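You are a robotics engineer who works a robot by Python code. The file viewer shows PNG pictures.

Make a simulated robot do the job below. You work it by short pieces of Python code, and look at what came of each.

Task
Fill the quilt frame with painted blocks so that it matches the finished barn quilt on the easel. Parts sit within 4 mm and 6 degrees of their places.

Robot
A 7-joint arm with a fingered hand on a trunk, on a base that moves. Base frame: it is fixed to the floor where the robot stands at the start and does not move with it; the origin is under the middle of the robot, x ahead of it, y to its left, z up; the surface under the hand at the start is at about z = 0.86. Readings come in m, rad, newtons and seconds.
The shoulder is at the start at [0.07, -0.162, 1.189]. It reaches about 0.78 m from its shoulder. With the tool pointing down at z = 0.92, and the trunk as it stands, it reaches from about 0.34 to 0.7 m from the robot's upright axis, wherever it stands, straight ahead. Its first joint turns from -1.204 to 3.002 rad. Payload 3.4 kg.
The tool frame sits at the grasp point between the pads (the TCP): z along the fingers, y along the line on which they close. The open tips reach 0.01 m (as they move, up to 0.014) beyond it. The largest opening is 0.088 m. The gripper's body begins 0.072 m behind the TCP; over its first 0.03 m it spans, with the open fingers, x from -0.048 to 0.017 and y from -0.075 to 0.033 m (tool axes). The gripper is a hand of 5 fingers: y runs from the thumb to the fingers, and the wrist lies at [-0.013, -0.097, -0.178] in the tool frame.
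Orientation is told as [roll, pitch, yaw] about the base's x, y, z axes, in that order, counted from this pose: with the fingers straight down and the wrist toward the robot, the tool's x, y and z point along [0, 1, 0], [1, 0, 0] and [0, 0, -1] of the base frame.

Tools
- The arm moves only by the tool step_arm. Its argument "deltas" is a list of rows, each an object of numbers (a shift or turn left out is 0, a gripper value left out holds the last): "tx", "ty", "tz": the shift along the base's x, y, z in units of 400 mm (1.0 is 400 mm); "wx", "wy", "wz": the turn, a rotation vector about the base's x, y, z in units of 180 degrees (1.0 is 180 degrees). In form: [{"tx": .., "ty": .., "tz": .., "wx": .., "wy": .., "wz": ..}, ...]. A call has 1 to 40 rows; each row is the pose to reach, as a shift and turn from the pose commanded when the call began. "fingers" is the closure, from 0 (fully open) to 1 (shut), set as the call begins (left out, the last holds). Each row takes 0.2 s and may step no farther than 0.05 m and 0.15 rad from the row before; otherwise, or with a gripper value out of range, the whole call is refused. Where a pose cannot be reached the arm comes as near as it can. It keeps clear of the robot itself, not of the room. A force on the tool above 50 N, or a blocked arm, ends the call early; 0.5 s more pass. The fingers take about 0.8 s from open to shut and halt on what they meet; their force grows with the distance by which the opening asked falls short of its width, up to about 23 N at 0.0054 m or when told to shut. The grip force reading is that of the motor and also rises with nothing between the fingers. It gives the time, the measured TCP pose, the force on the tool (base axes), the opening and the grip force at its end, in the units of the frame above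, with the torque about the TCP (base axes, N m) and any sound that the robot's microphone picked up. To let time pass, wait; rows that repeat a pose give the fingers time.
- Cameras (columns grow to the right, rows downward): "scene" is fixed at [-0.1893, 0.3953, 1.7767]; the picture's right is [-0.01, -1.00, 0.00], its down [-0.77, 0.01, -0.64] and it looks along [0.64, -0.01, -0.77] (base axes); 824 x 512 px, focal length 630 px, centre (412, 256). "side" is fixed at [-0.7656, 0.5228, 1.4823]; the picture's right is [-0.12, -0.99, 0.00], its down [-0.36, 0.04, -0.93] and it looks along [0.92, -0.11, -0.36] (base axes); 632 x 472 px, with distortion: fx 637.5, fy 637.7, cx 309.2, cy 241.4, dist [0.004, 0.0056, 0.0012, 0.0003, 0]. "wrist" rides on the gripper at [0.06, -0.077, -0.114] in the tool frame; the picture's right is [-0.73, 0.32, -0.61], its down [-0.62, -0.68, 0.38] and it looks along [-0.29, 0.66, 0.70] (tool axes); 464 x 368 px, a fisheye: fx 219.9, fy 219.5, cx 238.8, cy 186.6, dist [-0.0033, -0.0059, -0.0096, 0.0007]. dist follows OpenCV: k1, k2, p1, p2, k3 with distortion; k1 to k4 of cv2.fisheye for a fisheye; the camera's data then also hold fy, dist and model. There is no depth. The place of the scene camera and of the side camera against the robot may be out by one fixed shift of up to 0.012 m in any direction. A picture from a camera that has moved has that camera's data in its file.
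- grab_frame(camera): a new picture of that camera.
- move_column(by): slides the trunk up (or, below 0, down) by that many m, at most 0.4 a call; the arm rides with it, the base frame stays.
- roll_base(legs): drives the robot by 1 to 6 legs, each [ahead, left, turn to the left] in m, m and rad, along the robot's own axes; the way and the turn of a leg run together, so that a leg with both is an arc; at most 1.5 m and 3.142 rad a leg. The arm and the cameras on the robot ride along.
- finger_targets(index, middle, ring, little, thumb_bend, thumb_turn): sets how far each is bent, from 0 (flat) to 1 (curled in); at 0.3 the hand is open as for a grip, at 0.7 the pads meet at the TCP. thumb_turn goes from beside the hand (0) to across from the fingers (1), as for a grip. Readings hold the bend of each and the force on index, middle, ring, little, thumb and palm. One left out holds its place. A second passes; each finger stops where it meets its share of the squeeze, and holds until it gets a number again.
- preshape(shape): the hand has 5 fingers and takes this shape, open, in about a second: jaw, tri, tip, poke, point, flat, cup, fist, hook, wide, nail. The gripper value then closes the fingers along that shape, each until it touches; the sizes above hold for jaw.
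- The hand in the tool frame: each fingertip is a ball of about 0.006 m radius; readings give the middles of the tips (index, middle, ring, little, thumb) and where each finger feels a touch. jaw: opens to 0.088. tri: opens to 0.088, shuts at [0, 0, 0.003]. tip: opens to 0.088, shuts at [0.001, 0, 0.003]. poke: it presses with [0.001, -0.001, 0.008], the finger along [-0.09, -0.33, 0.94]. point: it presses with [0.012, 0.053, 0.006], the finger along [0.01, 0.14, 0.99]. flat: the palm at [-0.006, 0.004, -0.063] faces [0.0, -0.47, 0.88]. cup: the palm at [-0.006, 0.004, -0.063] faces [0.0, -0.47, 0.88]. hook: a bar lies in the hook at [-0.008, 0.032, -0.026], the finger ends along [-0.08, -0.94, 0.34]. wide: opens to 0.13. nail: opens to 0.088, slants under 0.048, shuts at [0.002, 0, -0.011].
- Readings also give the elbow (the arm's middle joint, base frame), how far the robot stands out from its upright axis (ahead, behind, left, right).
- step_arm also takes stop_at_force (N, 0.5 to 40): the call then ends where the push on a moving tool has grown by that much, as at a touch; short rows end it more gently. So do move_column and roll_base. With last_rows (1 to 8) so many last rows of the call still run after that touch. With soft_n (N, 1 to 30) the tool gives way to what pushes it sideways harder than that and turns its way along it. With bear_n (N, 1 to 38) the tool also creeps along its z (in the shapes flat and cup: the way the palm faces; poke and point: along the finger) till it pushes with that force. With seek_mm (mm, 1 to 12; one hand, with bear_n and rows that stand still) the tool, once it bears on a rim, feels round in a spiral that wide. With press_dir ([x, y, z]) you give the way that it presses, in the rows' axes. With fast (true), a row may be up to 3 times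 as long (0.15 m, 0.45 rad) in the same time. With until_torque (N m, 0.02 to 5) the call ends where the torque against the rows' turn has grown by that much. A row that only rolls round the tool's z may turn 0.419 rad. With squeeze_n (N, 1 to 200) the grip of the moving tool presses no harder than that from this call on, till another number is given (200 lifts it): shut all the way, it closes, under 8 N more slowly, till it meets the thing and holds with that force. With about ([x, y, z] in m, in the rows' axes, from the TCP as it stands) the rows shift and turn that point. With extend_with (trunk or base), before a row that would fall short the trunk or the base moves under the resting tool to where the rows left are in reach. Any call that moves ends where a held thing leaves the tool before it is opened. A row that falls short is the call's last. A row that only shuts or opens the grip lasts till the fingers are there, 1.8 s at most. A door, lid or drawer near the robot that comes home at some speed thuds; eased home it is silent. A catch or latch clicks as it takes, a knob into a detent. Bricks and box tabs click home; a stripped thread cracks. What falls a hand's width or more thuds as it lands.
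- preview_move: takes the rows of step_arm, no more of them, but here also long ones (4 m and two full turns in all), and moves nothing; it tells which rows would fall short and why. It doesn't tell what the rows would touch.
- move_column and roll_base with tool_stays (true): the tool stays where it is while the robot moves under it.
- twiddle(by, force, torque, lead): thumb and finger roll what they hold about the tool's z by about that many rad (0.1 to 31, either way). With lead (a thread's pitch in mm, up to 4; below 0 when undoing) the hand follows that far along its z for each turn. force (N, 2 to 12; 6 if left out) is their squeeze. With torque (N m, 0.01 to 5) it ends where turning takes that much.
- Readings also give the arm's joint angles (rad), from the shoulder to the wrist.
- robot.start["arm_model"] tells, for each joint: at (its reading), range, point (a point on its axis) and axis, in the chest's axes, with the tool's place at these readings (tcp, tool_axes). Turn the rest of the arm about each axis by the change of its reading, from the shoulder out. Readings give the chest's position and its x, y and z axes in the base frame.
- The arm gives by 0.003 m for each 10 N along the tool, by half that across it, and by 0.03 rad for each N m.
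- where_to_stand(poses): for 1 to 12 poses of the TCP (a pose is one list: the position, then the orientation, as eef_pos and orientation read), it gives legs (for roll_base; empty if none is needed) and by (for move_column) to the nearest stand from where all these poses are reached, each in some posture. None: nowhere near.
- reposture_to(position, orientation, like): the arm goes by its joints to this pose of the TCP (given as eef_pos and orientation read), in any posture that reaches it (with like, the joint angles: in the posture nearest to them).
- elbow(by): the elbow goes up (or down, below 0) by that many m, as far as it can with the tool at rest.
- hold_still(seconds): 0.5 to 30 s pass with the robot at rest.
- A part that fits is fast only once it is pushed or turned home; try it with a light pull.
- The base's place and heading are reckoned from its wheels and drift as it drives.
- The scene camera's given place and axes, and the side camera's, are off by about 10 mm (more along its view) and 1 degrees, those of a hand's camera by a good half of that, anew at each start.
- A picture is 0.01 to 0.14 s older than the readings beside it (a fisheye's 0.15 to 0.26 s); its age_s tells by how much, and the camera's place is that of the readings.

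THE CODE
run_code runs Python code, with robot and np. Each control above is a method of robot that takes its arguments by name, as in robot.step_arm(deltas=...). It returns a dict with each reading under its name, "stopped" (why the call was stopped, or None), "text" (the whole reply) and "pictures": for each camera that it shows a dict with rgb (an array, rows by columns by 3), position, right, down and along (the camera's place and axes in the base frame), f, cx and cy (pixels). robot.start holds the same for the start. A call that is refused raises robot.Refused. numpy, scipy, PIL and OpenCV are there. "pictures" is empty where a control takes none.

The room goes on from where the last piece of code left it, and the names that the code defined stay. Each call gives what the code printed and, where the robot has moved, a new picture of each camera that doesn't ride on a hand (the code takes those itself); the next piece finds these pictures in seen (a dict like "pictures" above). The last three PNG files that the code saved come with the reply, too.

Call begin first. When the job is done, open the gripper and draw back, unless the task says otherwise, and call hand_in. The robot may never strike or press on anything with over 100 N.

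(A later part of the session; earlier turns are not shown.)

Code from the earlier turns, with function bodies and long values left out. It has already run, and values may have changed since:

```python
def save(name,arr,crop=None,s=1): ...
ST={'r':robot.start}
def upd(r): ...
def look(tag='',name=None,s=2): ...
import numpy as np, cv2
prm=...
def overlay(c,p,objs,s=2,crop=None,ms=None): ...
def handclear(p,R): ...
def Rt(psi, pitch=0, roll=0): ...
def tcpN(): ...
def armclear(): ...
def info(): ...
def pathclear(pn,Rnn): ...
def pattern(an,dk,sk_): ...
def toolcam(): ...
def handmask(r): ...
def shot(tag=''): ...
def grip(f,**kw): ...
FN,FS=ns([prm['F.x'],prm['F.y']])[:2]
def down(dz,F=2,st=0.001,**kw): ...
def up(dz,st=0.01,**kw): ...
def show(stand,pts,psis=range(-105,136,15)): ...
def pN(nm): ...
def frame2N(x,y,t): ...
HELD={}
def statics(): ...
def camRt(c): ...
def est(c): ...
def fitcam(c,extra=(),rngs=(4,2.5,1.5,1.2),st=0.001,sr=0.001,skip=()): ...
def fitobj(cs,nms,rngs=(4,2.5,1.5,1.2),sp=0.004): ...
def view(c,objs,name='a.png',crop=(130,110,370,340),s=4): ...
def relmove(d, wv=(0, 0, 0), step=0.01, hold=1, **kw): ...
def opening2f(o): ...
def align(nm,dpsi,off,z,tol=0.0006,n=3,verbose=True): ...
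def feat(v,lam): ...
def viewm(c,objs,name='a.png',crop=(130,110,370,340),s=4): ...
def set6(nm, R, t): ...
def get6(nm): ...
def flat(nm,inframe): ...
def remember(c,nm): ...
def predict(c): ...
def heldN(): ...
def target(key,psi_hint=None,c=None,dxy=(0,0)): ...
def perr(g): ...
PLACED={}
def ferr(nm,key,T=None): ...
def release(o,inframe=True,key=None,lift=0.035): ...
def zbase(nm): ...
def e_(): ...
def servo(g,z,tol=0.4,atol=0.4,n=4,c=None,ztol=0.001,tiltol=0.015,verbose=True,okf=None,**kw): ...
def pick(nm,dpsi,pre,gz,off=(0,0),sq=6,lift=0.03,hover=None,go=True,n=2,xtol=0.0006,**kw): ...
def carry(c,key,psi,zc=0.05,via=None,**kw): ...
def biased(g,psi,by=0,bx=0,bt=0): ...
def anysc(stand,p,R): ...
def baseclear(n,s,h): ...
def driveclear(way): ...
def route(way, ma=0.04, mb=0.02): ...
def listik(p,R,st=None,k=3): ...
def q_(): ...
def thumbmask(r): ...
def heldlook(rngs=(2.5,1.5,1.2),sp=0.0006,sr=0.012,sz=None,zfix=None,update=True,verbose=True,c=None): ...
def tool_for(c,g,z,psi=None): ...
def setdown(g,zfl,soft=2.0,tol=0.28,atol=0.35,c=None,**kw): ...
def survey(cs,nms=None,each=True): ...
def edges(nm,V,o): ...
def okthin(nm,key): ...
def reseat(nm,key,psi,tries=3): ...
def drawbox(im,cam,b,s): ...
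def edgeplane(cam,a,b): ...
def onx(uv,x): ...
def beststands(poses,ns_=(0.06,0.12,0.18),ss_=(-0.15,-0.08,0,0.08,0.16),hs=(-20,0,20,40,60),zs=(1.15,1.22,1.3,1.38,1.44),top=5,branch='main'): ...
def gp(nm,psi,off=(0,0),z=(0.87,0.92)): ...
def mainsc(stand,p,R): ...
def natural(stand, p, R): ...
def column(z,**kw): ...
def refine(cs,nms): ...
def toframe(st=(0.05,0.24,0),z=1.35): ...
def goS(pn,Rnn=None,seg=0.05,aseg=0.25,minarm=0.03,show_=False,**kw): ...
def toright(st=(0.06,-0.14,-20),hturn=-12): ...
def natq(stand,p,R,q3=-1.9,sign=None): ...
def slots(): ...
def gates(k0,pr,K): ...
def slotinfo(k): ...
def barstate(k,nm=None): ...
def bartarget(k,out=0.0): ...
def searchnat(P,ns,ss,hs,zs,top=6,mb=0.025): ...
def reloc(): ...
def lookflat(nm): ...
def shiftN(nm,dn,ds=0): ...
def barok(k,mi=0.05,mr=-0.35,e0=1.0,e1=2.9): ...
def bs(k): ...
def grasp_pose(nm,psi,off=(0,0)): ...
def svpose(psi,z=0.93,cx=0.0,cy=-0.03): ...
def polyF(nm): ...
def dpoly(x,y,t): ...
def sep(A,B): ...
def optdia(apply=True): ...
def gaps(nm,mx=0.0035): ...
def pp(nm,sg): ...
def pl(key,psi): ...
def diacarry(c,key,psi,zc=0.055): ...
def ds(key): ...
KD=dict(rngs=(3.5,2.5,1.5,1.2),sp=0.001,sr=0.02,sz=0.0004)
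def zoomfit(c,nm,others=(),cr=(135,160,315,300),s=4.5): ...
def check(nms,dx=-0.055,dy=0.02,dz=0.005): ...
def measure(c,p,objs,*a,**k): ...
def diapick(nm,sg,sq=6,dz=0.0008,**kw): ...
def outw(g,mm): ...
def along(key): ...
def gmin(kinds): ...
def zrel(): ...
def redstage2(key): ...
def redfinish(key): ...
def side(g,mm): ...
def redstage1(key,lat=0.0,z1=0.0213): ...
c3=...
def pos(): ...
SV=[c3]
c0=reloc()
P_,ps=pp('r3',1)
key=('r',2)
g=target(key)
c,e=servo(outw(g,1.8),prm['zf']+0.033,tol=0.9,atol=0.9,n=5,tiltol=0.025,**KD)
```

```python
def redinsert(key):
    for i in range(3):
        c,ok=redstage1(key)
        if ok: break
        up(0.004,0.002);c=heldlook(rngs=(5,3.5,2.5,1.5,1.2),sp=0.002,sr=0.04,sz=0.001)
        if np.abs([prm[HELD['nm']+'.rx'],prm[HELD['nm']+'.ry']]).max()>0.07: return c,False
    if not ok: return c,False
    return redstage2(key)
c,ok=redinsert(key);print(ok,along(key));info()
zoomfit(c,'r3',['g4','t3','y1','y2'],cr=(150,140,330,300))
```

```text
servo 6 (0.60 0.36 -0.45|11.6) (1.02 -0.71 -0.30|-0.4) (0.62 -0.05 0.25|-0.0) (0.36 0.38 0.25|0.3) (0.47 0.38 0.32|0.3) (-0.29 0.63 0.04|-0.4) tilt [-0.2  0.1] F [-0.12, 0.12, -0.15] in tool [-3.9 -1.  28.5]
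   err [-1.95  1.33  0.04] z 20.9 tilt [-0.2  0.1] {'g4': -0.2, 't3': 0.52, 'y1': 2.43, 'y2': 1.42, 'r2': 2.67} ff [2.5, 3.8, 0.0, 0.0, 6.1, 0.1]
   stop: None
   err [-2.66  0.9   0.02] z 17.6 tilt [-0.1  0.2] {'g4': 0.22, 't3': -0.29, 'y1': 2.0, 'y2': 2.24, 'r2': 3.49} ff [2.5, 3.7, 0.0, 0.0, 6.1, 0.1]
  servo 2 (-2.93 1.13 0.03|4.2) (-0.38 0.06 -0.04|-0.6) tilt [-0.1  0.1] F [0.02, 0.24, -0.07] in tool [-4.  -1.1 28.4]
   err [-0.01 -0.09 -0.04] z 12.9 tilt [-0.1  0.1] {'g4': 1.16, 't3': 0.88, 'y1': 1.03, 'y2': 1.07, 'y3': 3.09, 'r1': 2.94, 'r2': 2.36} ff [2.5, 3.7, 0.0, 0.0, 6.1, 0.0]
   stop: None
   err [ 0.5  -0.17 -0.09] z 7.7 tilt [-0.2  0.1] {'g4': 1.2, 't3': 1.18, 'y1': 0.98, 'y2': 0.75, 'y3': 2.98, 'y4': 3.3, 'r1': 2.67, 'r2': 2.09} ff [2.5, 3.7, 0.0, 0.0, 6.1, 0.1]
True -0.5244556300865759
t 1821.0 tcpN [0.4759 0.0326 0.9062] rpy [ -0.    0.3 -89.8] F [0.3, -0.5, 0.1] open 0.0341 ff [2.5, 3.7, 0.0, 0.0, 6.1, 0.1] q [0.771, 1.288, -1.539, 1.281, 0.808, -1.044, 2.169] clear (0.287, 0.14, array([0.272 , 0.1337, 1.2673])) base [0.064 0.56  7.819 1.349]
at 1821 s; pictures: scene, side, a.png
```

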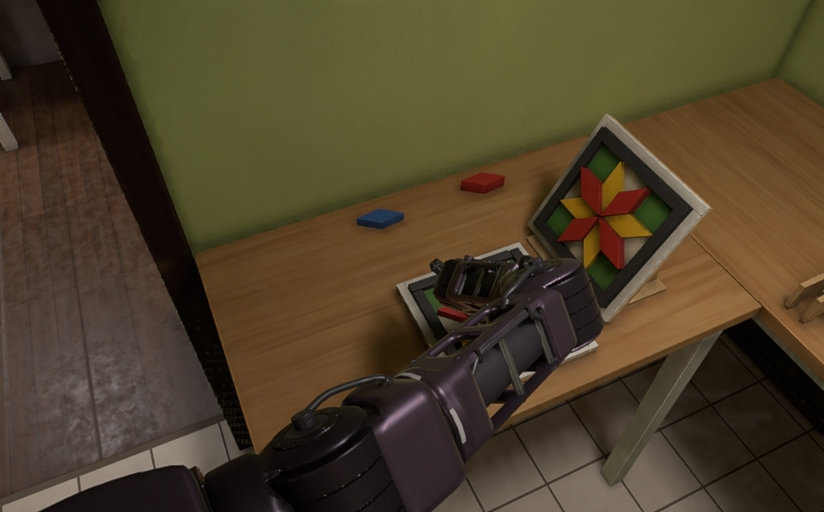

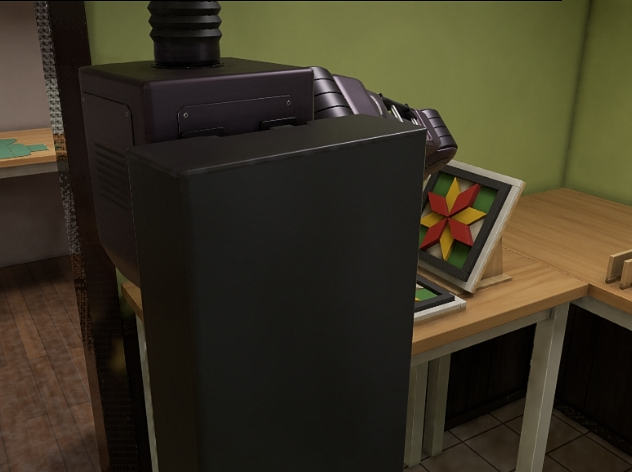

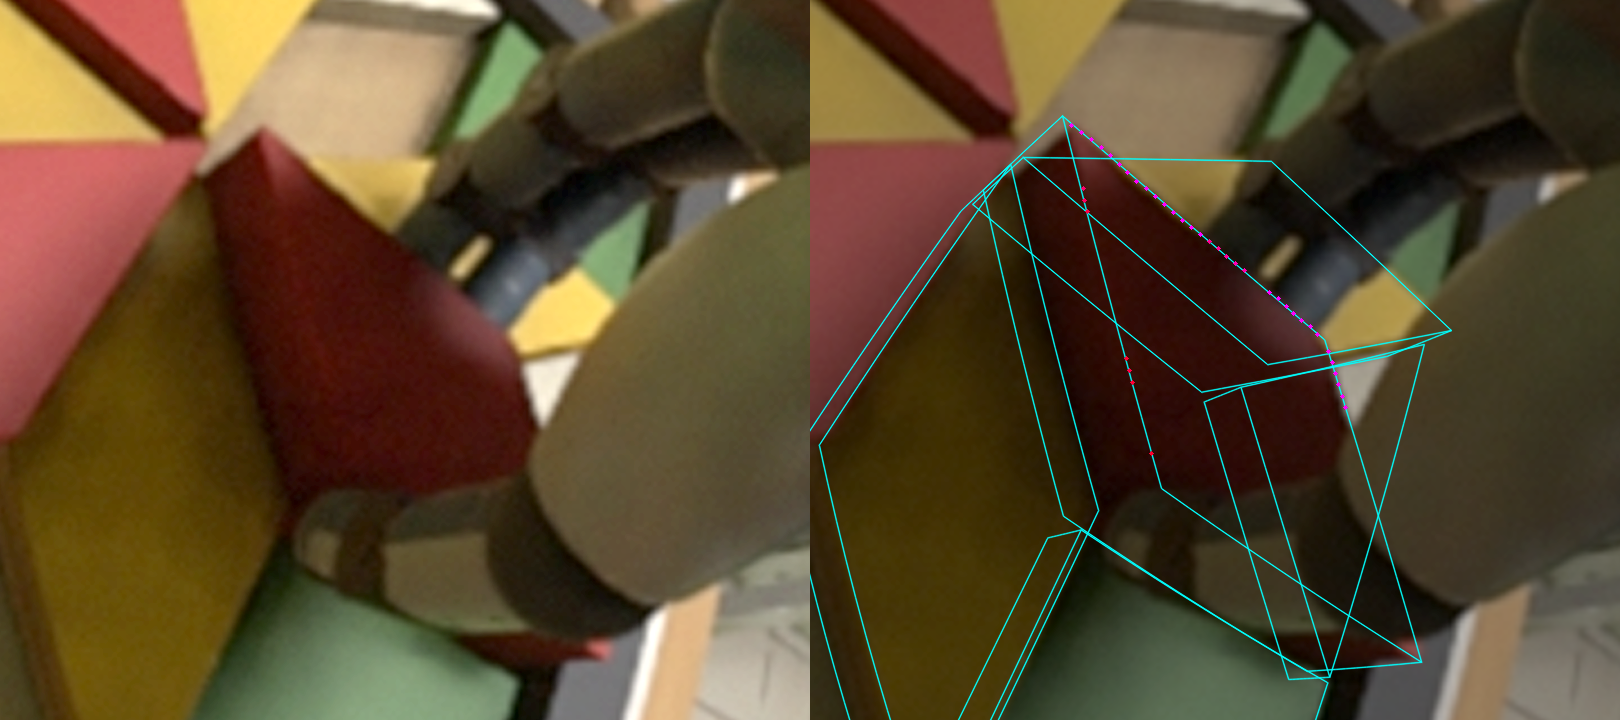

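```python
c2=redfinish(key)
c3=check(['r3','g4','t3','y1','y2','g3','t4','y3'],dx=-0.055,dy=0.03)
optdia()
for sg in(-1,1):
    P_,ps=pp('r4',sg);P_=[((*P_[0][0][:2],z_),P_[0][1]) for z_ in(0.886,0.93)];print(sg,ps,P_[0][0],[round(handclear(np.array(p_[0]),p_[1]),3) for p_ in P_])
    searchnat(P_,(0.12,0.16,0.2),(-0.05,0.03,0.1,0.17),(-15,0,15,30),(1.2,1.26,1.32),top=4)
```

```text
stop: None
   err [0.69 0.53 0.19] z 2.9 tilt [-0.   0.1] {'g4': 0.72, 't3': 1.84, 'y1': 1.64, 'y2': -0.02, 'y4': 2.44, 'r1': 1.82, 'r2': 1.22} ff [1.2, 1.9, 0.0, 0.1, 2.7, 0.0]
  released ff [0.0, 0.3, 0.1, 0.0, 0.0, 0.1] open 0.0475
  shift on release [-0.04  0.28  0.02] after lift [-0.23  0.13  0.39] 63 0.11
  error [0.46 0.66 0.58]
{'g4': 0.68, 't3': 1.81, 'y1': 1.71, 'y2': -0.26, 'y4': 2.19, 'r1': 1.57, 'r2': 1.59} vs nominal [0.66 1.1  0.28]
   [ 0.71  1.51 -1.54  1.49  0.79 -0.99  2.22] (0.282, 0.125, array([0.2266, 0.1094, 1.3123]))
r3 ('r', 2) [0.13 0.82 0.3 ] sd [0.23 0.1 ]
g4 ('g', 1) [-0.61  0.13 -0.04] sd [0.18 0.32]
t3 ('t', 2) [0.14 1.22 0.04] sd [0.31 0.51]
y1 ('y', 2) [ 0.23  0.96 -1.6 ] sd [0.17 0.22]
y2 ('y', 1) [ 0.78  0.05 -0.02] sd [0.15 0.17]
g3 ('g', 2) [-0.22 -0.07  0.35] sd [0.21 0.25]
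t4 ('t', 3) [-1.01  0.28 -0.48] sd [0.27 0.26]
y3 ('y', 3) [-1.39 -0.33 -0.08] sd [0.2  0.26]
{'g4': 0.71, 't3': 1.67, 'y1': 1.94, 'y2': 0.72, 'y4': 2.54, 'r1': 1.92, 'r2': 1.51}
min gap 0.95 before 0.13
('r', 3) vs nominal [-0.67 -0.17 -0.34] {'g3': 0.96, 't4': 0.96, 'y1': 0.97, 'y3': 0.95, 'r1': 2.23}
-1 -37.19502183865471 (np.float64(0.8350303367381232), np.float64(-0.14150788566475075), 0.886) [np.float64(0.019), np.float64(0.019)]
(np.float64(0.552), (0.16, 0.17, 15, 1.26), array([ 1.33,  0.88, -1.97,  0.93,  1.03, -0.75,  1.44]), np.float64(0.092), np.float64(0.05))
(np.float64(0.55), (0.12, 0.1, 15, 1.26), array([ 1.31,  0.6 , -2.01,  0.62,  1.21, -0.76,  1.34]), np.float64(0.093), np.float64(0.129))
(np.float64(0.54), (0.12, 0.03, 30, 1.32), array([ 1.18,  0.8 , -2.02,  0.73,  1.1 , -0.73,  1.65]), np.float64(0.093), np.float64(0.185))
(np.float64(0.54), (0.16, 0.1, 30, 1.32), array([ 1.16,  1.05, -1.99,  1.02,  0.89, -0.71,  1.8 ]), np.float64(0.096), np.float64(0.105))
1 7.804978161345289 (np.float64(0.836905249748056), np.float64(-0.13435861170139235), 0.886) [np.float64(0.015), np.float64(0.015)]
(np.float64(0.324), (0.12, 0.17, 30, 1.26), array([ 0.92,  1.09, -1.34,  0.47,  2.12, -0.56, -0.55]), np.float64(0.054), np.float64(0.078))
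(np.float64(0.29400000000000004), (0.12, 0.17, 15, 1.2), array([ 1.36,  0.83, -1.88,  0.51,  2.15, -0.6 , -0.38]), np.float64(0.049), np.float64(0.078))
(np.float64(0.28800000000000003), (0.12, 0.17, 30, 1.2), array([ 1.34,  1.26, -1.91,  0.77,  2.16, -0.51, -0.32]), np.float64(0.048), np.float64(0.078))
(np.float64(0.27), (0.12, 0.1, 15, 1.26), array([ 1.29,  0.69, -2.02,  0.55,  2.14, -0.43, -0.17]), np.float64(0.045), np.float64(0.129))
at 1830 s; pictures: scene, side, a.png
```

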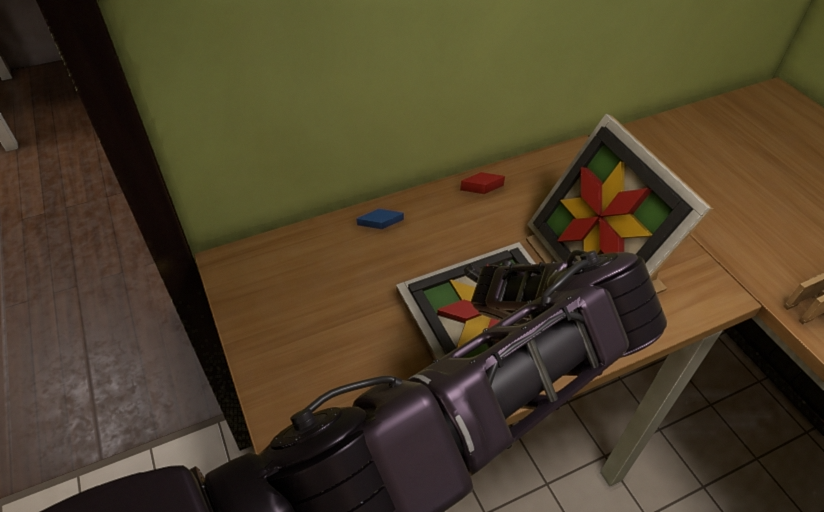

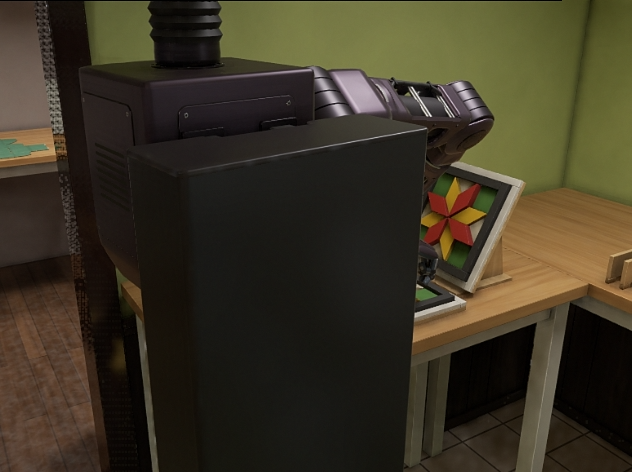

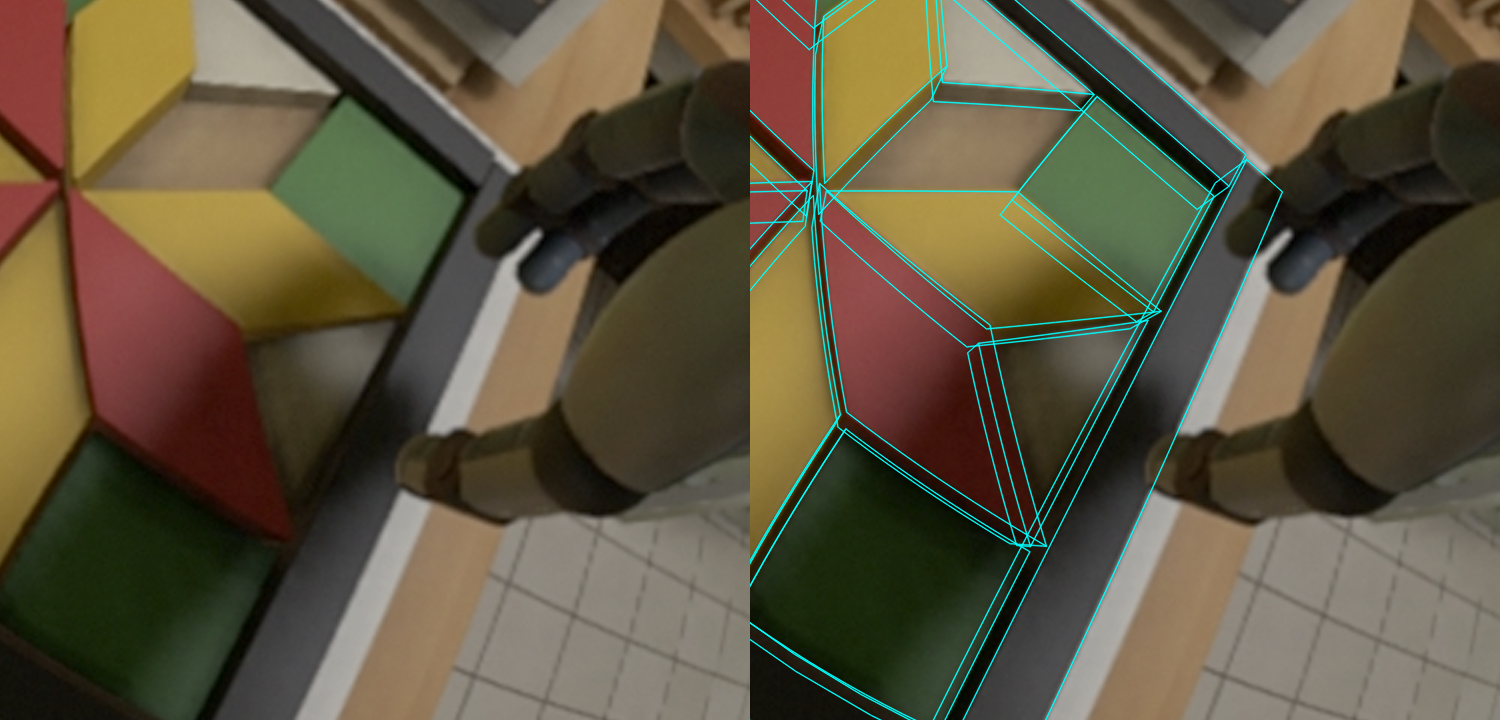

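```python
goS((0.48,0.15,0.98),Rt(-60));goS((0.53,0.40,1.0),Rt(-15))
route([(0.055,0.56,8),(0.055,0.56,15),(0.055,0.15,15),(0.15,0.15,15)]);c0=reloc()
P_,ps=pp('r4',-1)
goS((0.70,-0.03,1.03),Rt(-25));column(1.28);print(q_(),armclear());c0=reloc()
goS((0.80,-0.12,0.94),Rt(ps),show_=True,seg=0.04);c0=look('a')
goS((*P_[0][0][:2],0.925),Rt(ps),show_=True,seg=0.03,mh=0.01)
c=look('b');refine([c0,c],['r4']);info()
view(c,['r4'],crop=(130,110,370,340),s=3)
```

```text
[ 0.78  1.47 -1.44  1.93  0.54 -1.22  2.06] (0.401, 0.275, array([0.2375, 0.1133, 1.3086]))
   [ 0.97  1.05 -1.5   2.14  0.4  -1.38  1.67] (0.404, 0.323, array([0.3342, 0.1776, 1.2482]))
route clearance 0.096 0.05 tcp z 1.002
stand 97 [np.float64(0.0047), np.float64(0.0339), np.float64(0.0631)] med 0.226 n 732 inl 0.89
t 1847.9 tcpN [0.6351 0.0471 1.0009] rpy [-0.1 -0.1 -7.8] F [-0.2, 0.8, 0.3] open 0.0475 ff [0.1, 0.1, 0.0, 0.0, 0.0, 0.0] q [0.967, 1.051, -1.504, 2.143, 0.401, -1.381, 1.672] clear (0.098, 0.196, array([ 0.4677, -0.1957,  1.2504])) base [ 0.152  0.155 14.938  1.351]
   [ 1.03  1.13 -1.39  1.94  0.59 -1.38  1.64] (0.111, 0.149, array([ 0.462 , -0.2107,  1.2727]))
[ 1.04  1.13 -1.41  1.94  0.58 -1.37  1.65] (0.05, 0.117, array([ 0.4632, -0.2106,  1.2039]))
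stand 97 [np.float64(0.0036), np.float64(0.0341), np.float64(0.0648)] med 0.148 n 415 inl 0.9
t 1852.4 tcpN [ 0.6983 -0.0305  0.9605] rpy [ -0.4   0.1 -24.6] F [-0.4, 0.1, 0.0] open 0.0475 ff [0.0, 0.0, 0.0, 0.0, 0.0, 0.0] q [1.042, 1.127, -1.41, 1.936, 0.585, -1.374, 1.653] clear (0.05, 0.117, array([ 0.4627, -0.2102,  1.2036])) base [ 0.151  0.155 15.036  1.28 ]
   [ 1.04  1.12 -1.39  1.81  0.6  -1.32  1.62] (0.051, 0.105, array([ 0.4651, -0.2077,  1.2025]))
   [ 1.04  1.09 -1.37  1.66  0.64 -1.26  1.57] (0.051, 0.097, array([ 0.4695, -0.2028,  1.2005]))
   [ 1.05  1.05 -1.35  1.49  0.66 -1.2   1.51] (0.054, 0.077, array([ 0.4774, -0.1933,  1.1966]))
   [ 1.06  1.   -1.34  1.3   0.69 -1.15  1.44] (0.058, 0.055, array([ 0.4876, -0.1796,  1.1909]))
   [ 1.07  0.94 -1.33  1.15  0.71 -1.09  1.36] (0.064, 0.038, array([ 0.4962, -0.1665,  1.1867]))
   [ 1.08  0.88 -1.32  0.98  0.75 -1.01  1.27] (0.072, 0.019, array([ 0.5061, -0.1499,  1.1818]))
refine 0.12 {'r4': [0.0, -0.0, -0.3]}
t 1858.9 tcpN [ 0.8351 -0.141   0.9251] rpy [  0.    0.3 -37.5] F [-0.5, -0.8, -0.8] open 0.0475 ff [0.0, 0.1, 0.1, 0.0, 0.0, 0.0] q [1.079, 0.88, -1.318, 0.979, 0.749, -1.007, 1.271] clear (0.072, 0.019, array([ 0.5061, -0.1495,  1.1817])) base [ 0.151  0.155 15.048  1.279]
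at 1859 s; pictures: scene, side, a.png
```

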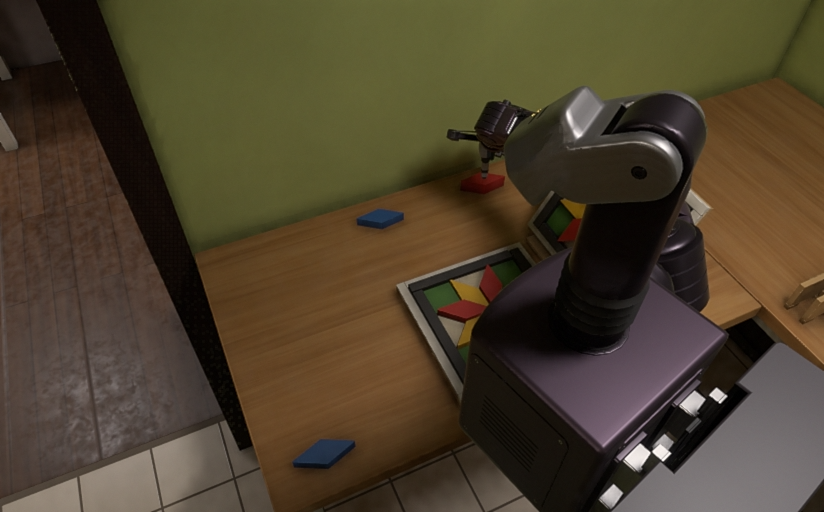

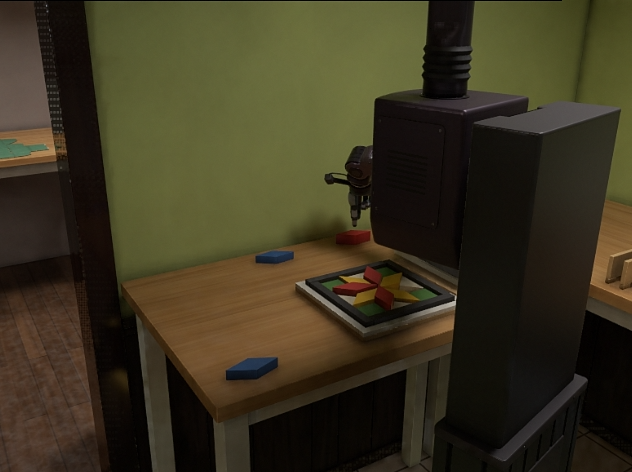

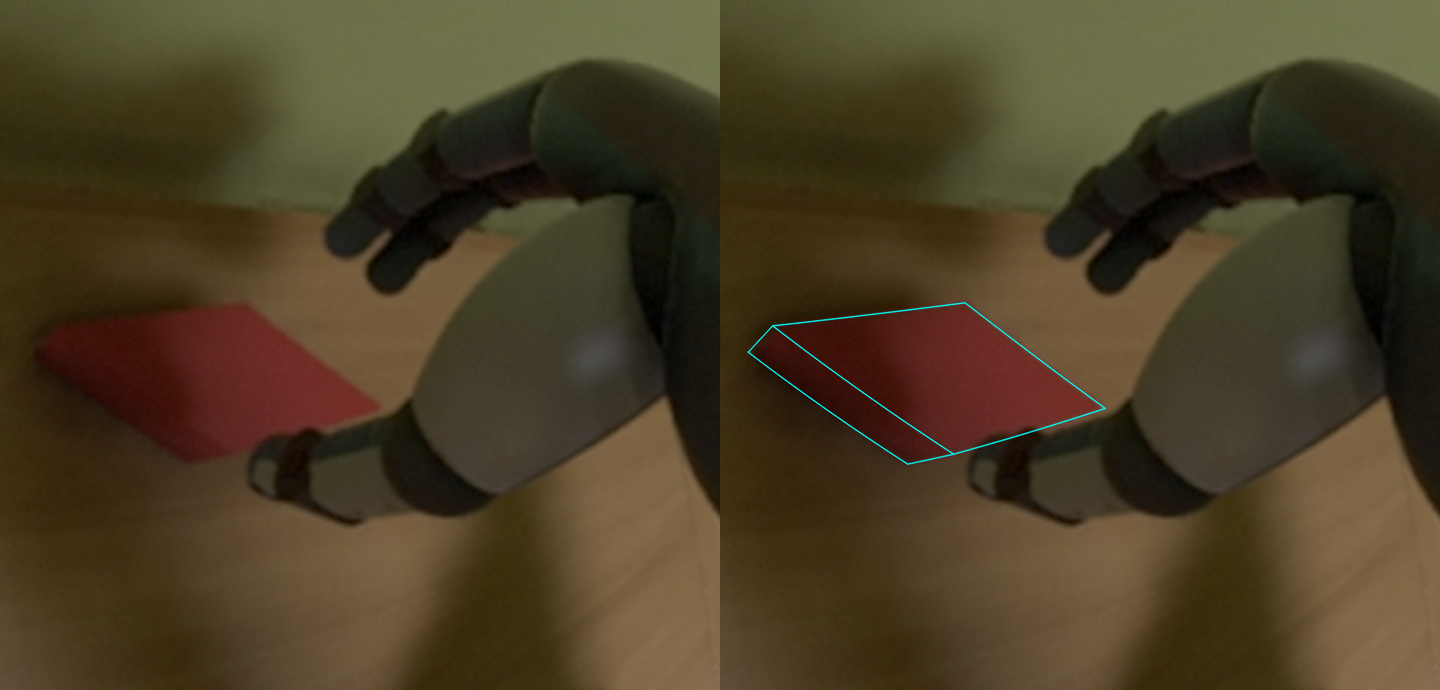

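```python
r=upd(robot.elbow(by=0.045));print(q_(),armclear())
c=diapick('r4',-1,dz=0.0012,lift=0.045,pre=0.050,mh=0.01);info()
goS((0.72,-0.04,0.96),Rt(-30),show_=True,mh=0.01);column(1.35)
route([(0.055,0.155,15),(0.055,0.33,15),(0.055,0.33,0)]);c=reloc();c=heldlook(**KD)
key=('r',3)
c=diacarry(c,key,-45)
zoomfit(c,'r4',['g3','t4','y1','y3'],cr=(120,150,320,330),s=4)
```

```text
[ 1.42  0.87 -2.02  0.99  1.05 -0.82  1.47] (0.103, 0.02, array([ 0.5237, -0.145 ,  1.2287]))
no edges
no edges
  aligned [ 0.1  0.9 -0.1] [-0.2  0.2  0.2]
no edges
no edges
  at grasp 1 [ 0.1 -0.2 -0.3] ff [0.0, 0.0, 0.1, 0.1, 0.1, 0.0]
no edges
  closed 0.0334 [3.2, 2.8, 0.0, 0.1, 5.9, 0.1] moved [-1.  1.  0.] 59 0.29 touch [[0.0075, 0.0167, 0.0024], [-0.0071, 0.0173, 0.0033], None, None, [0.0, -0.0221, 0.0028]]
no edges
Traceback (most recent call last):
  File "code183", line 2, in <module>
    c=diapick('r4',-1,dz=0.0012,lift=0.045,pre=0.050,mh=0.01);info()
  File "code164", line 10, in diapick
    return pick(nm,dpsi,kw.pop('pre',0.052),prm['h_'+nm[0]]+dz,off=(0.004*sg,0),sq=sq,lift=kw.pop('lift',0.035),**kw)
  File "code42", line 26, in pick
    if lift: up(min(lift,0.008),0.002);(up(lift-0.008,0.008) if lift>0.008 else None);c=heldlook()
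                                                                                        ~~~~~~~~^^
  File "code57", line 19, in heldlook
    if verbose: print('held',nm,'cam',o['n'],round(o['med'],2),'obj',o2 and o2['n'],o2 and round(o2['med'],2),'slip(tool)',np.round(Rw.T@(t-t0_)*1e3,1),np.round(np.degrees(Rw.T@Rot.from_matrix(R@R0_.T).as_rotvec()),1),'in tool',np.round(Rw.T@(t-Rn.T@p)*1e3,1),'pose',pN(nm),'z',round(t[2],4),'tilt',np.round(np.degrees([prm[nm+'.rx'],prm[nm+'.ry']]),1),'ff',ST['r']['finger forces'],'open',ST['r']['opening'])
                                      ~^^^^^
TypeError: 'NoneType' object is not subscriptable
at 1873 s; pictures: scene, side
```

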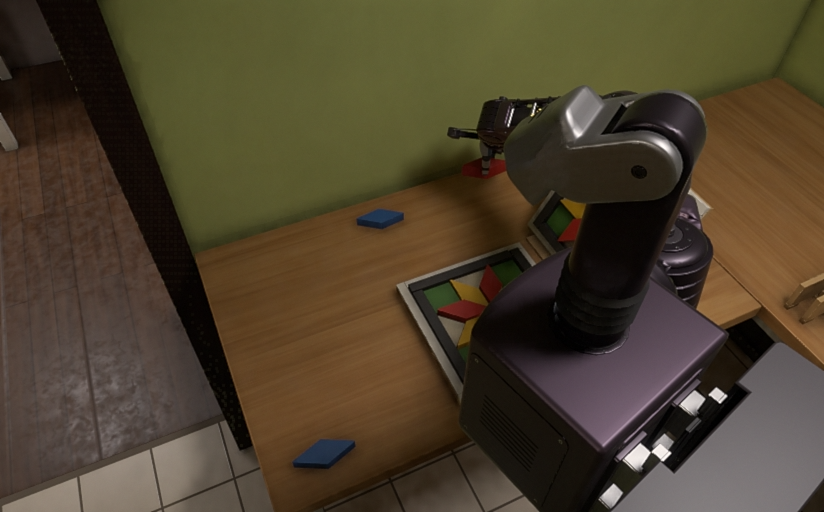

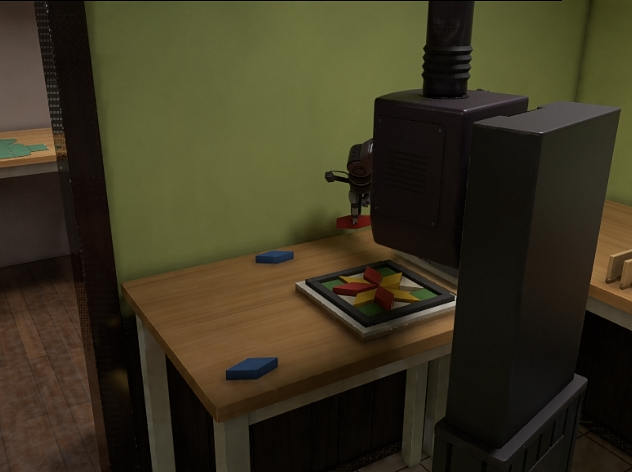

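```python
info()
goS((0.72,-0.04,0.96),Rt(-30),show_=True,mh=0.01);column(1.35);c=heldlook(**KD)
route([(0.055,0.155,15),(0.055,0.33,15),(0.055,0.33,0)]);c=reloc();c=heldlook(**KD)
key=('r',3)
c=diacarry(c,key,-45)
zoomfit(c,'r4',['g3','t4','y1','y3'],cr=(120,150,320,330),s=4)
```

```text
t 1873.2 tcpN [ 0.8335 -0.1422  0.9314] rpy [  0.1  -0.  -37.8] F [0.5, -0.9, 0.7] open 0.0334 ff [3.3, 2.7, 0.1, 0.0, 5.9, 0.1] q [1.415, 0.878, -2.0, 1.012, 1.031, -0.834, 1.482] clear (0.105, 0.021, array([ 0.5218, -0.1472,  1.2339])) base [ 0.151  0.155 15.048  1.28 ]
   [ 1.46  0.96 -2.    1.28  0.9  -0.94  1.63] (0.108, 0.049, array([ 0.5103, -0.1676,  1.2456]))
   [ 1.52  1.   -2.06  1.48  0.83 -1.03  1.74] (0.11, 0.076, array([ 0.5037, -0.1785,  1.2547]))
   [ 1.54  1.04 -2.04  1.67  0.77 -1.12  1.81] (0.108, 0.105, array([ 0.4956, -0.1887,  1.2582]))
   [ 1.61  1.05 -2.1   1.84  0.75 -1.21  1.89] (0.111, 0.114, array([ 0.4938, -0.19  ,  1.2617]))
held r4 cam 402 0.3 obj 90 0.09 slip(tool) [ 0.1 -0.9  0.1] [-0.1  0.3  0.8] in tool [ 4.2 -2.5 27.8] pose [ 0.7209 -0.036  81.9832] z 1.0122 tilt [ 0. -0.] ff [3.5, 3.0, 0.1, 0.0, 6.5, 0.0] open 0.0329
route clearance 0.107 0.058 tcp z 1.041
stand 100 [np.float64(0.0047), np.float64(0.0346), np.float64(0.0663)] med 0.164 n 858 inl 0.91
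t 1886.6 tcpN [ 0.5609 -0.0012  1.0409] rpy [  0.1   0.2 -44.8] F [0.2, -1.2, -0.6] open 0.0324 ff [3.5, 2.8, 0.0, 0.0, 6.3, 0.0] q [1.611, 1.052, -2.098, 1.84, 0.752, -1.204, 1.89] clear (0.253, 0.165, array([ 0.3036, -0.0886,  1.3425])) base [0.057 0.331 0.224 1.35 ]
held r4 cam 843 0.16 obj 79 0.14 slip(tool) [-0.6 -0.1  0. ] [-0.1 -0.2 -1. ] in tool [ 3.7 -2.6 27.8] pose [ 0.5619  0.0044 67.9274] z 1.0129 tilt [-0.1  0.1] ff [3.5, 2.8, 0.0, 0.1, 6.3, 0.0] open 0.0324
   [ 1.37  1.16 -2.14  1.85  0.47 -1.08  2.08] (0.216, 0.093, array([ 0.2697, -0.106 ,  1.3067]))
stand 100 [np.float64(0.005), np.float64(0.035), np.float64(0.0652)] med 0.187 n 1196 inl 0.88
t 1890.4 tcpN [ 0.4957 -0.0369  0.9546] rpy [  0.1   0.3 -46. ] F [0.1, -0.3, -0.4] open 0.0324 ff [3.5, 2.7, 0.1, 0.1, 6.3, 0.0] q [1.37, 1.157, -2.142, 1.852, 0.475, -1.077, 2.075] clear (0.216, 0.093, array([ 0.27  , -0.1055,  1.3066])) base [0.058 0.332 0.159 1.352]
held r4 cam 1161 0.18 obj 89 0.1 slip(tool) [ 0. -0.  0.] [ 0.1 -0.1 -0.1] in tool [ 3.7 -2.6 27.8] pose [ 0.4966 -0.032  66.8816] z 0.9269 tilt [0.2 0.1] ff [3.6, 2.8, 0.0, 0.1, 6.3, 0.0] open 0.0324
at 1891 s; pictures: scene, side, a.png
```

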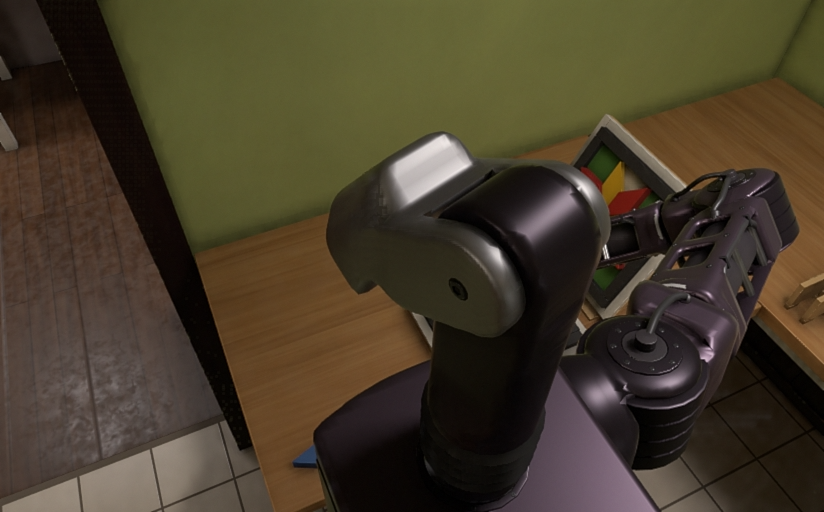

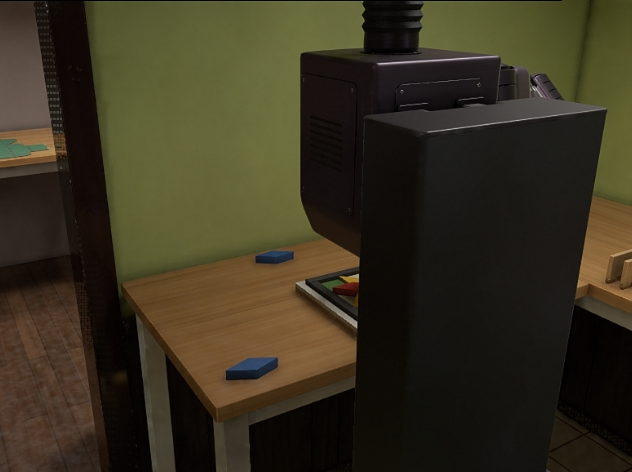

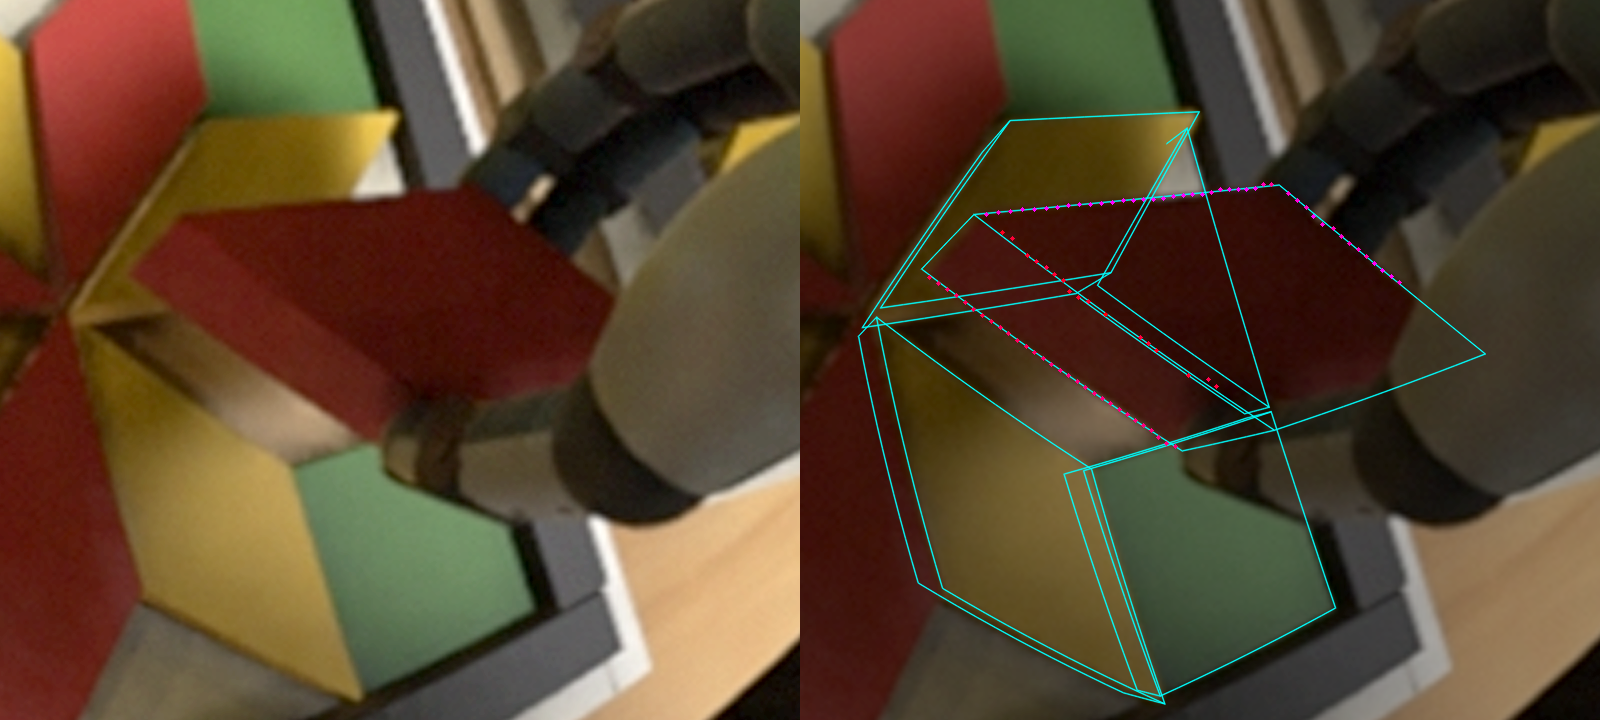

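```python
p,R=tcpN();goS(p-R[:,0]*0.045+R[:,1]*0.012+[0,0,-0.005],R);ca=heldlook(**KD)
survey([ca],nms=['g3','t4','y1','y3'],each=False);optdia()
save('b.png',overlay(ca,prm,['g3','t4','y1','y3'],4,(100,170,300,350)))
c=diacarry(ca,key,-45,zc=0.05)
g=target(key)
c,e=servo(outw(g,1.8),prm['zf']+0.033,tol=0.9,atol=0.9,n=5,tiltol=0.025,**KD);ds(key)
c,ok=redinsert(key);print(ok,along(key));info()
zoomfit(c,'r4',['g3','t4','y1','y3'],cr=(120,150,320,330),s=4)
```

```text
[ 1.35  1.28 -2.15  1.84  0.42 -0.98  2.03] (0.188, 0.054, array([ 0.2362, -0.1208,  1.3106]))
held r4 cam 1093 0.15 obj 90 0.18 slip(tool) [-0.  -0.1 -0.1] [ 0.2 -0.4  0. ] in tool [ 3.6 -2.7 27.7] pose [ 0.4714 -0.0718 66.824 ] z 0.9222 tilt [0.4 0.4] ff [3.5, 2.7, 0.0, 0.0, 6.3, 0.1] open 0.0324
g3 ('g', 2) [-0.03  0.53  0.03] sd [0.35 0.42]
t4 ('t', 3) [-0.5   1.27 -1.41] sd [0.62 0.41]
y1 ('y', 2) [ 0.54  0.9  -1.47] sd [0.34 0.27]
y3 ('y', 3) [-1.28 -0.54 -0.33] sd [0.18 0.14]
min gap 0.74 before -0.8
('r', 3) vs nominal [-0.5   0.54 -0.76] {'g3': 0.75, 't4': 0.74, 'y1': 0.77, 'y3': 0.77, 'r1': 2.21}
   [ 1.32  1.16 -2.1   1.84  0.45 -1.07  2.09] (0.214, 0.09, array([ 0.2676, -0.1057,  1.3009]))
stand 100 [np.float64(0.0044), np.float64(0.0355), np.float64(0.0645)] med 0.194 n 1201 inl 0.88
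t 1893.8 tcpN [ 0.4957 -0.0367  0.9485] rpy [  0.7   0.  -45.9] F [0.1, 0.2, -0.8] open 0.0324 ff [3.5, 2.7, 0.1, 0.0, 6.1, 0.0] q [1.323, 1.159, -2.103, 1.84, 0.447, -1.068, 2.086] clear (0.214, 0.091, array([ 0.2675, -0.1047,  1.301 ])) base [0.058 0.333 0.121 1.352]
held r4 cam 1158 0.18 obj 89 0.13 slip(tool) [-0.1  0.2  0.3] [0.  0.1 0.1] in tool [ 3.6 -2.6 28. ] pose [ 0.4968 -0.0321 66.7953] z 0.9206 tilt [ 0.  -0.3] ff [3.5, 2.7, 0.1, 0.0, 6.3, 0.0] open 0.0324
  servo 2 (-0.64 2.23 0.03|17.1) (0.70 -0.15 -0.53|0.1) tilt [-0.  -0.2] F [0.13, 0.38, 0.13] in tool [ 3.5 -2.3 28. ]
   err [-0.02 -1.8  -0.53] z 33.1 tilt [-0.  -0.2] {'g3': 0.31, 't4': -0.13, 'y1': 2.34, 'y3': 0.34} ff [3.6, 2.4, 0.0, 0.0, 6.0, 0.1]
  servo 8 (-0.04 -1.00 0.66|0.5) (-0.10 -0.98 0.72|0.5) (0.19 0.60 0.13|0.5) (0.48 1.30 -0.80|-0.2) (0.04 0.77 -0.77|0.2) (0.02 -0.10 0.01|-0.3) tilt [0.  0.1] F [0.16, -0.09, 0.02] in tool [ 3.3 -2.5 27.7]
   err [-0.7  -1.75  0.01] z 21.0 tilt [0.  0.1] {'g3': 0.06, 't4': -0.04, 'y1': 1.54, 'y3': 1.45, 'r1': 2.98} ff [3.4, 2.5, 0.0, 0.0, 5.8, 0.0]
   stop: None
   err [-1.28 -2.42  0.18] z 16.9 tilt [-0.1  0.1] {'g3': -0.38, 't4': -0.24, 'y1': 1.48, 'y3': 2.17, 'r1': 2.89} ff [3.3, 2.4, 0.1, 0.0, 5.8, 0.0]
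  servo 13 (0.46 1.00 -0.05|0.1) (0.08 0.63 0.61|-0.6) (0.59 -0.50 0.53|0.8) (-0.01 -1.39 0.04|-0.0) (0.70 -0.45 0.04|0.9) NOT CONVERGED tilt [-0.1  0.3] F [0.23, 0.0, -0.28] in tool [ 3.9 -2.5 27.7]
   err [ 0.86 -0.09  0.04] z 14.4 tilt [-0.1  0.3] {'g3': 1.64, 't4': 0.04, 'y1': 1.4, 'y2': 2.74, 'y3': -0.06, 'r1': 2.84, 'r2': 2.54, 'r3': 3.38} ff [3.3, 2.7, 0.1, 0.0, 5.9, 0.0]
   stop: None
   err [-0.13  0.92  0.12] z 6.4 tilt [-0.1  0.3] {'g3': 0.72, 't4': 1.39, 'y1': -0.07, 'y2': 2.18, 'y3': 1.0, 'y4': 2.7, 'r1': 1.36, 'r2': 2.9, 'r3': 2.21} ff [3.2, 2.6, 0.1, 0.0, 5.8, 0.0]
True -0.7930418202225664
t 1920.3 tcpN [ 0.4971 -0.0362  0.9047] rpy [  0.6  -0.4 -45.9] F [-0.3, 0.7, -0.3] open 0.0325 ff [3.2, 2.6, 0.1, 0.0, 5.8, 0.0] q [1.211, 1.065, -2.115, 1.705, 0.372, -1.002, 2.194] clear (0.198, 0.078, array([ 0.2829, -0.0888,  1.2782])) base [0.058 0.333 0.121 1.353]
at 1920 s; pictures: scene, side, b.png, a.png
```

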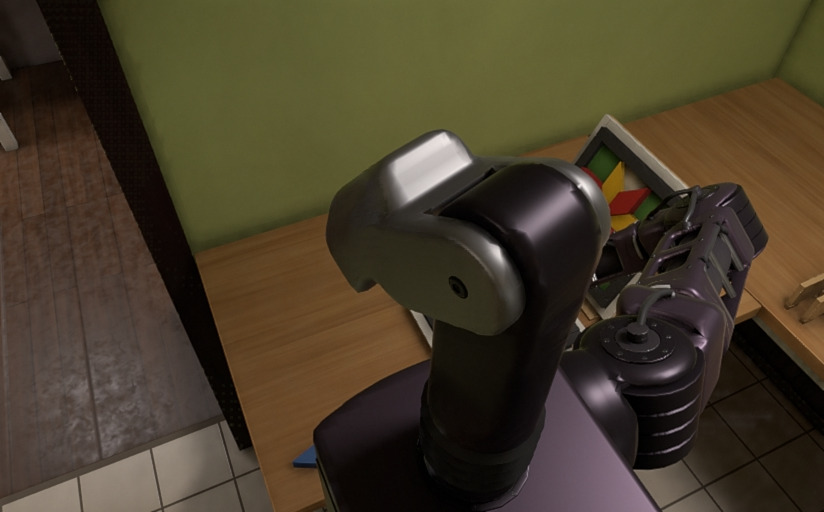

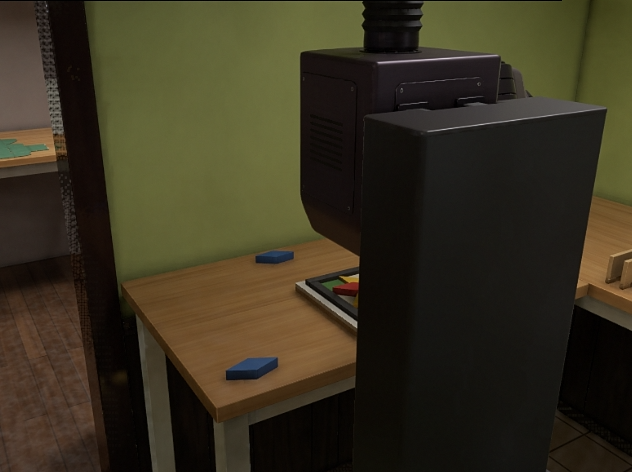

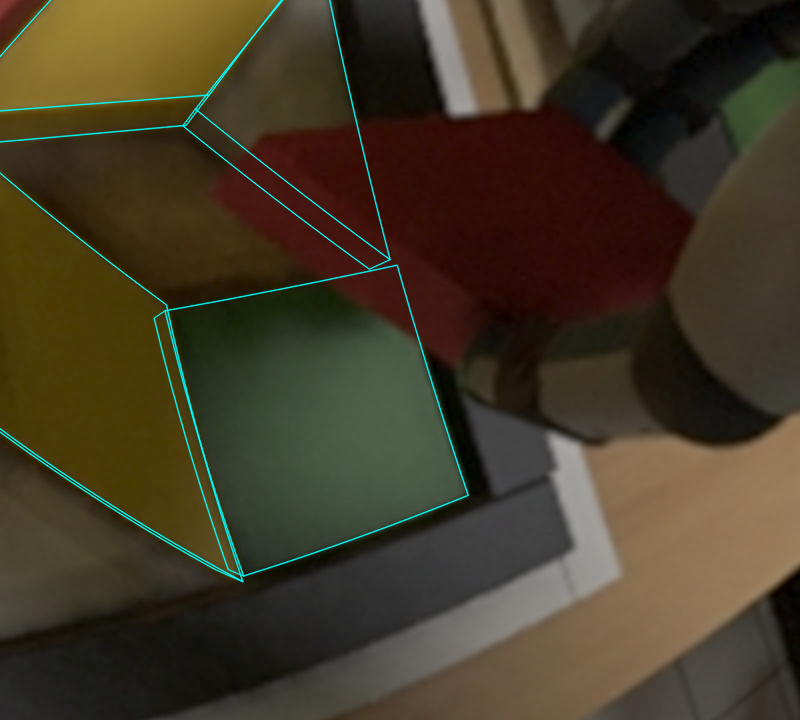

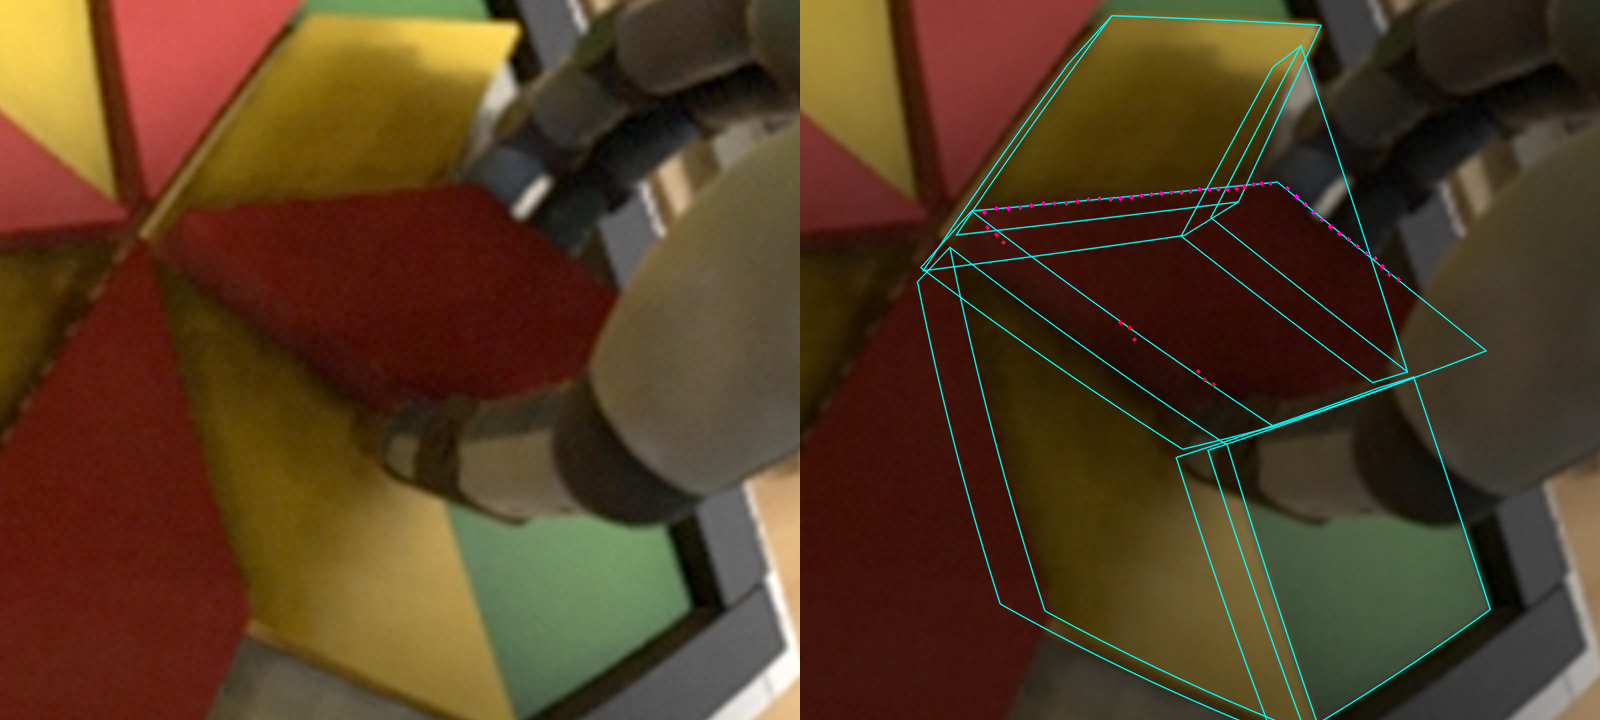

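```python
c2=redfinish(key)
c3=check(['r4','g3','t4','y1','y3'],dx=-0.04,dy=0.015)
```

```text
stop: None
   err [-0.23 -0.09 -0.58] z 3.6 tilt [-0.3 -0.1] {'g3': 0.05, 't4': 1.29, 'y1': 0.95, 'y2': 2.75, 'y3': 0.54, 'r1': 2.63, 'r2': 3.12, 'r3': 3.47} ff [1.7, 1.2, 0.0, 0.1, 2.8, 0.0]
  released ff [0.0, 0.0, 0.0, 0.0, 0.1, 0.0] open 0.0459
  shift on release [-0.19 -0.16  1.05] after lift [0.1  0.06 1.43] 72 0.15
  error [-0.14 -0.03  0.85]
{'g3': 1.24, 't4': 0.13, 'y1': 0.02, 'y2': 3.1, 'y3': 1.46, 'y4': 3.33, 'r1': 1.89, 'r3': 2.91} vs nominal [-0.64  0.51  0.08]
   [ 1.28  1.25 -2.09  1.8   0.41 -0.96  2.04] (0.184, 0.053, array([ 0.2399, -0.1157,  1.3039]))
r4 ('r', 3) [-0.42 -0.63  0.69] sd [0.1  0.26]
g3 ('g', 2) [ 0.03  0.48 -0.2 ] sd [0.21 0.3 ]
t4 ('t', 3) [-0.5   1.05 -0.63] sd [1.84 0.81]
y1 ('y', 2) [-0.27  1.22 -1.46] sd [0.15 0.15]
y3 ('y', 3) [-0.87 -0.48 -0.8 ] sd [0.26 0.22]
{'g3': 0.81, 't4': 0.68, 'y1': 1.17, 'y3': 2.11, 'r1': 2.06}
at 1928 s; pictures: scene, side, a.png
```

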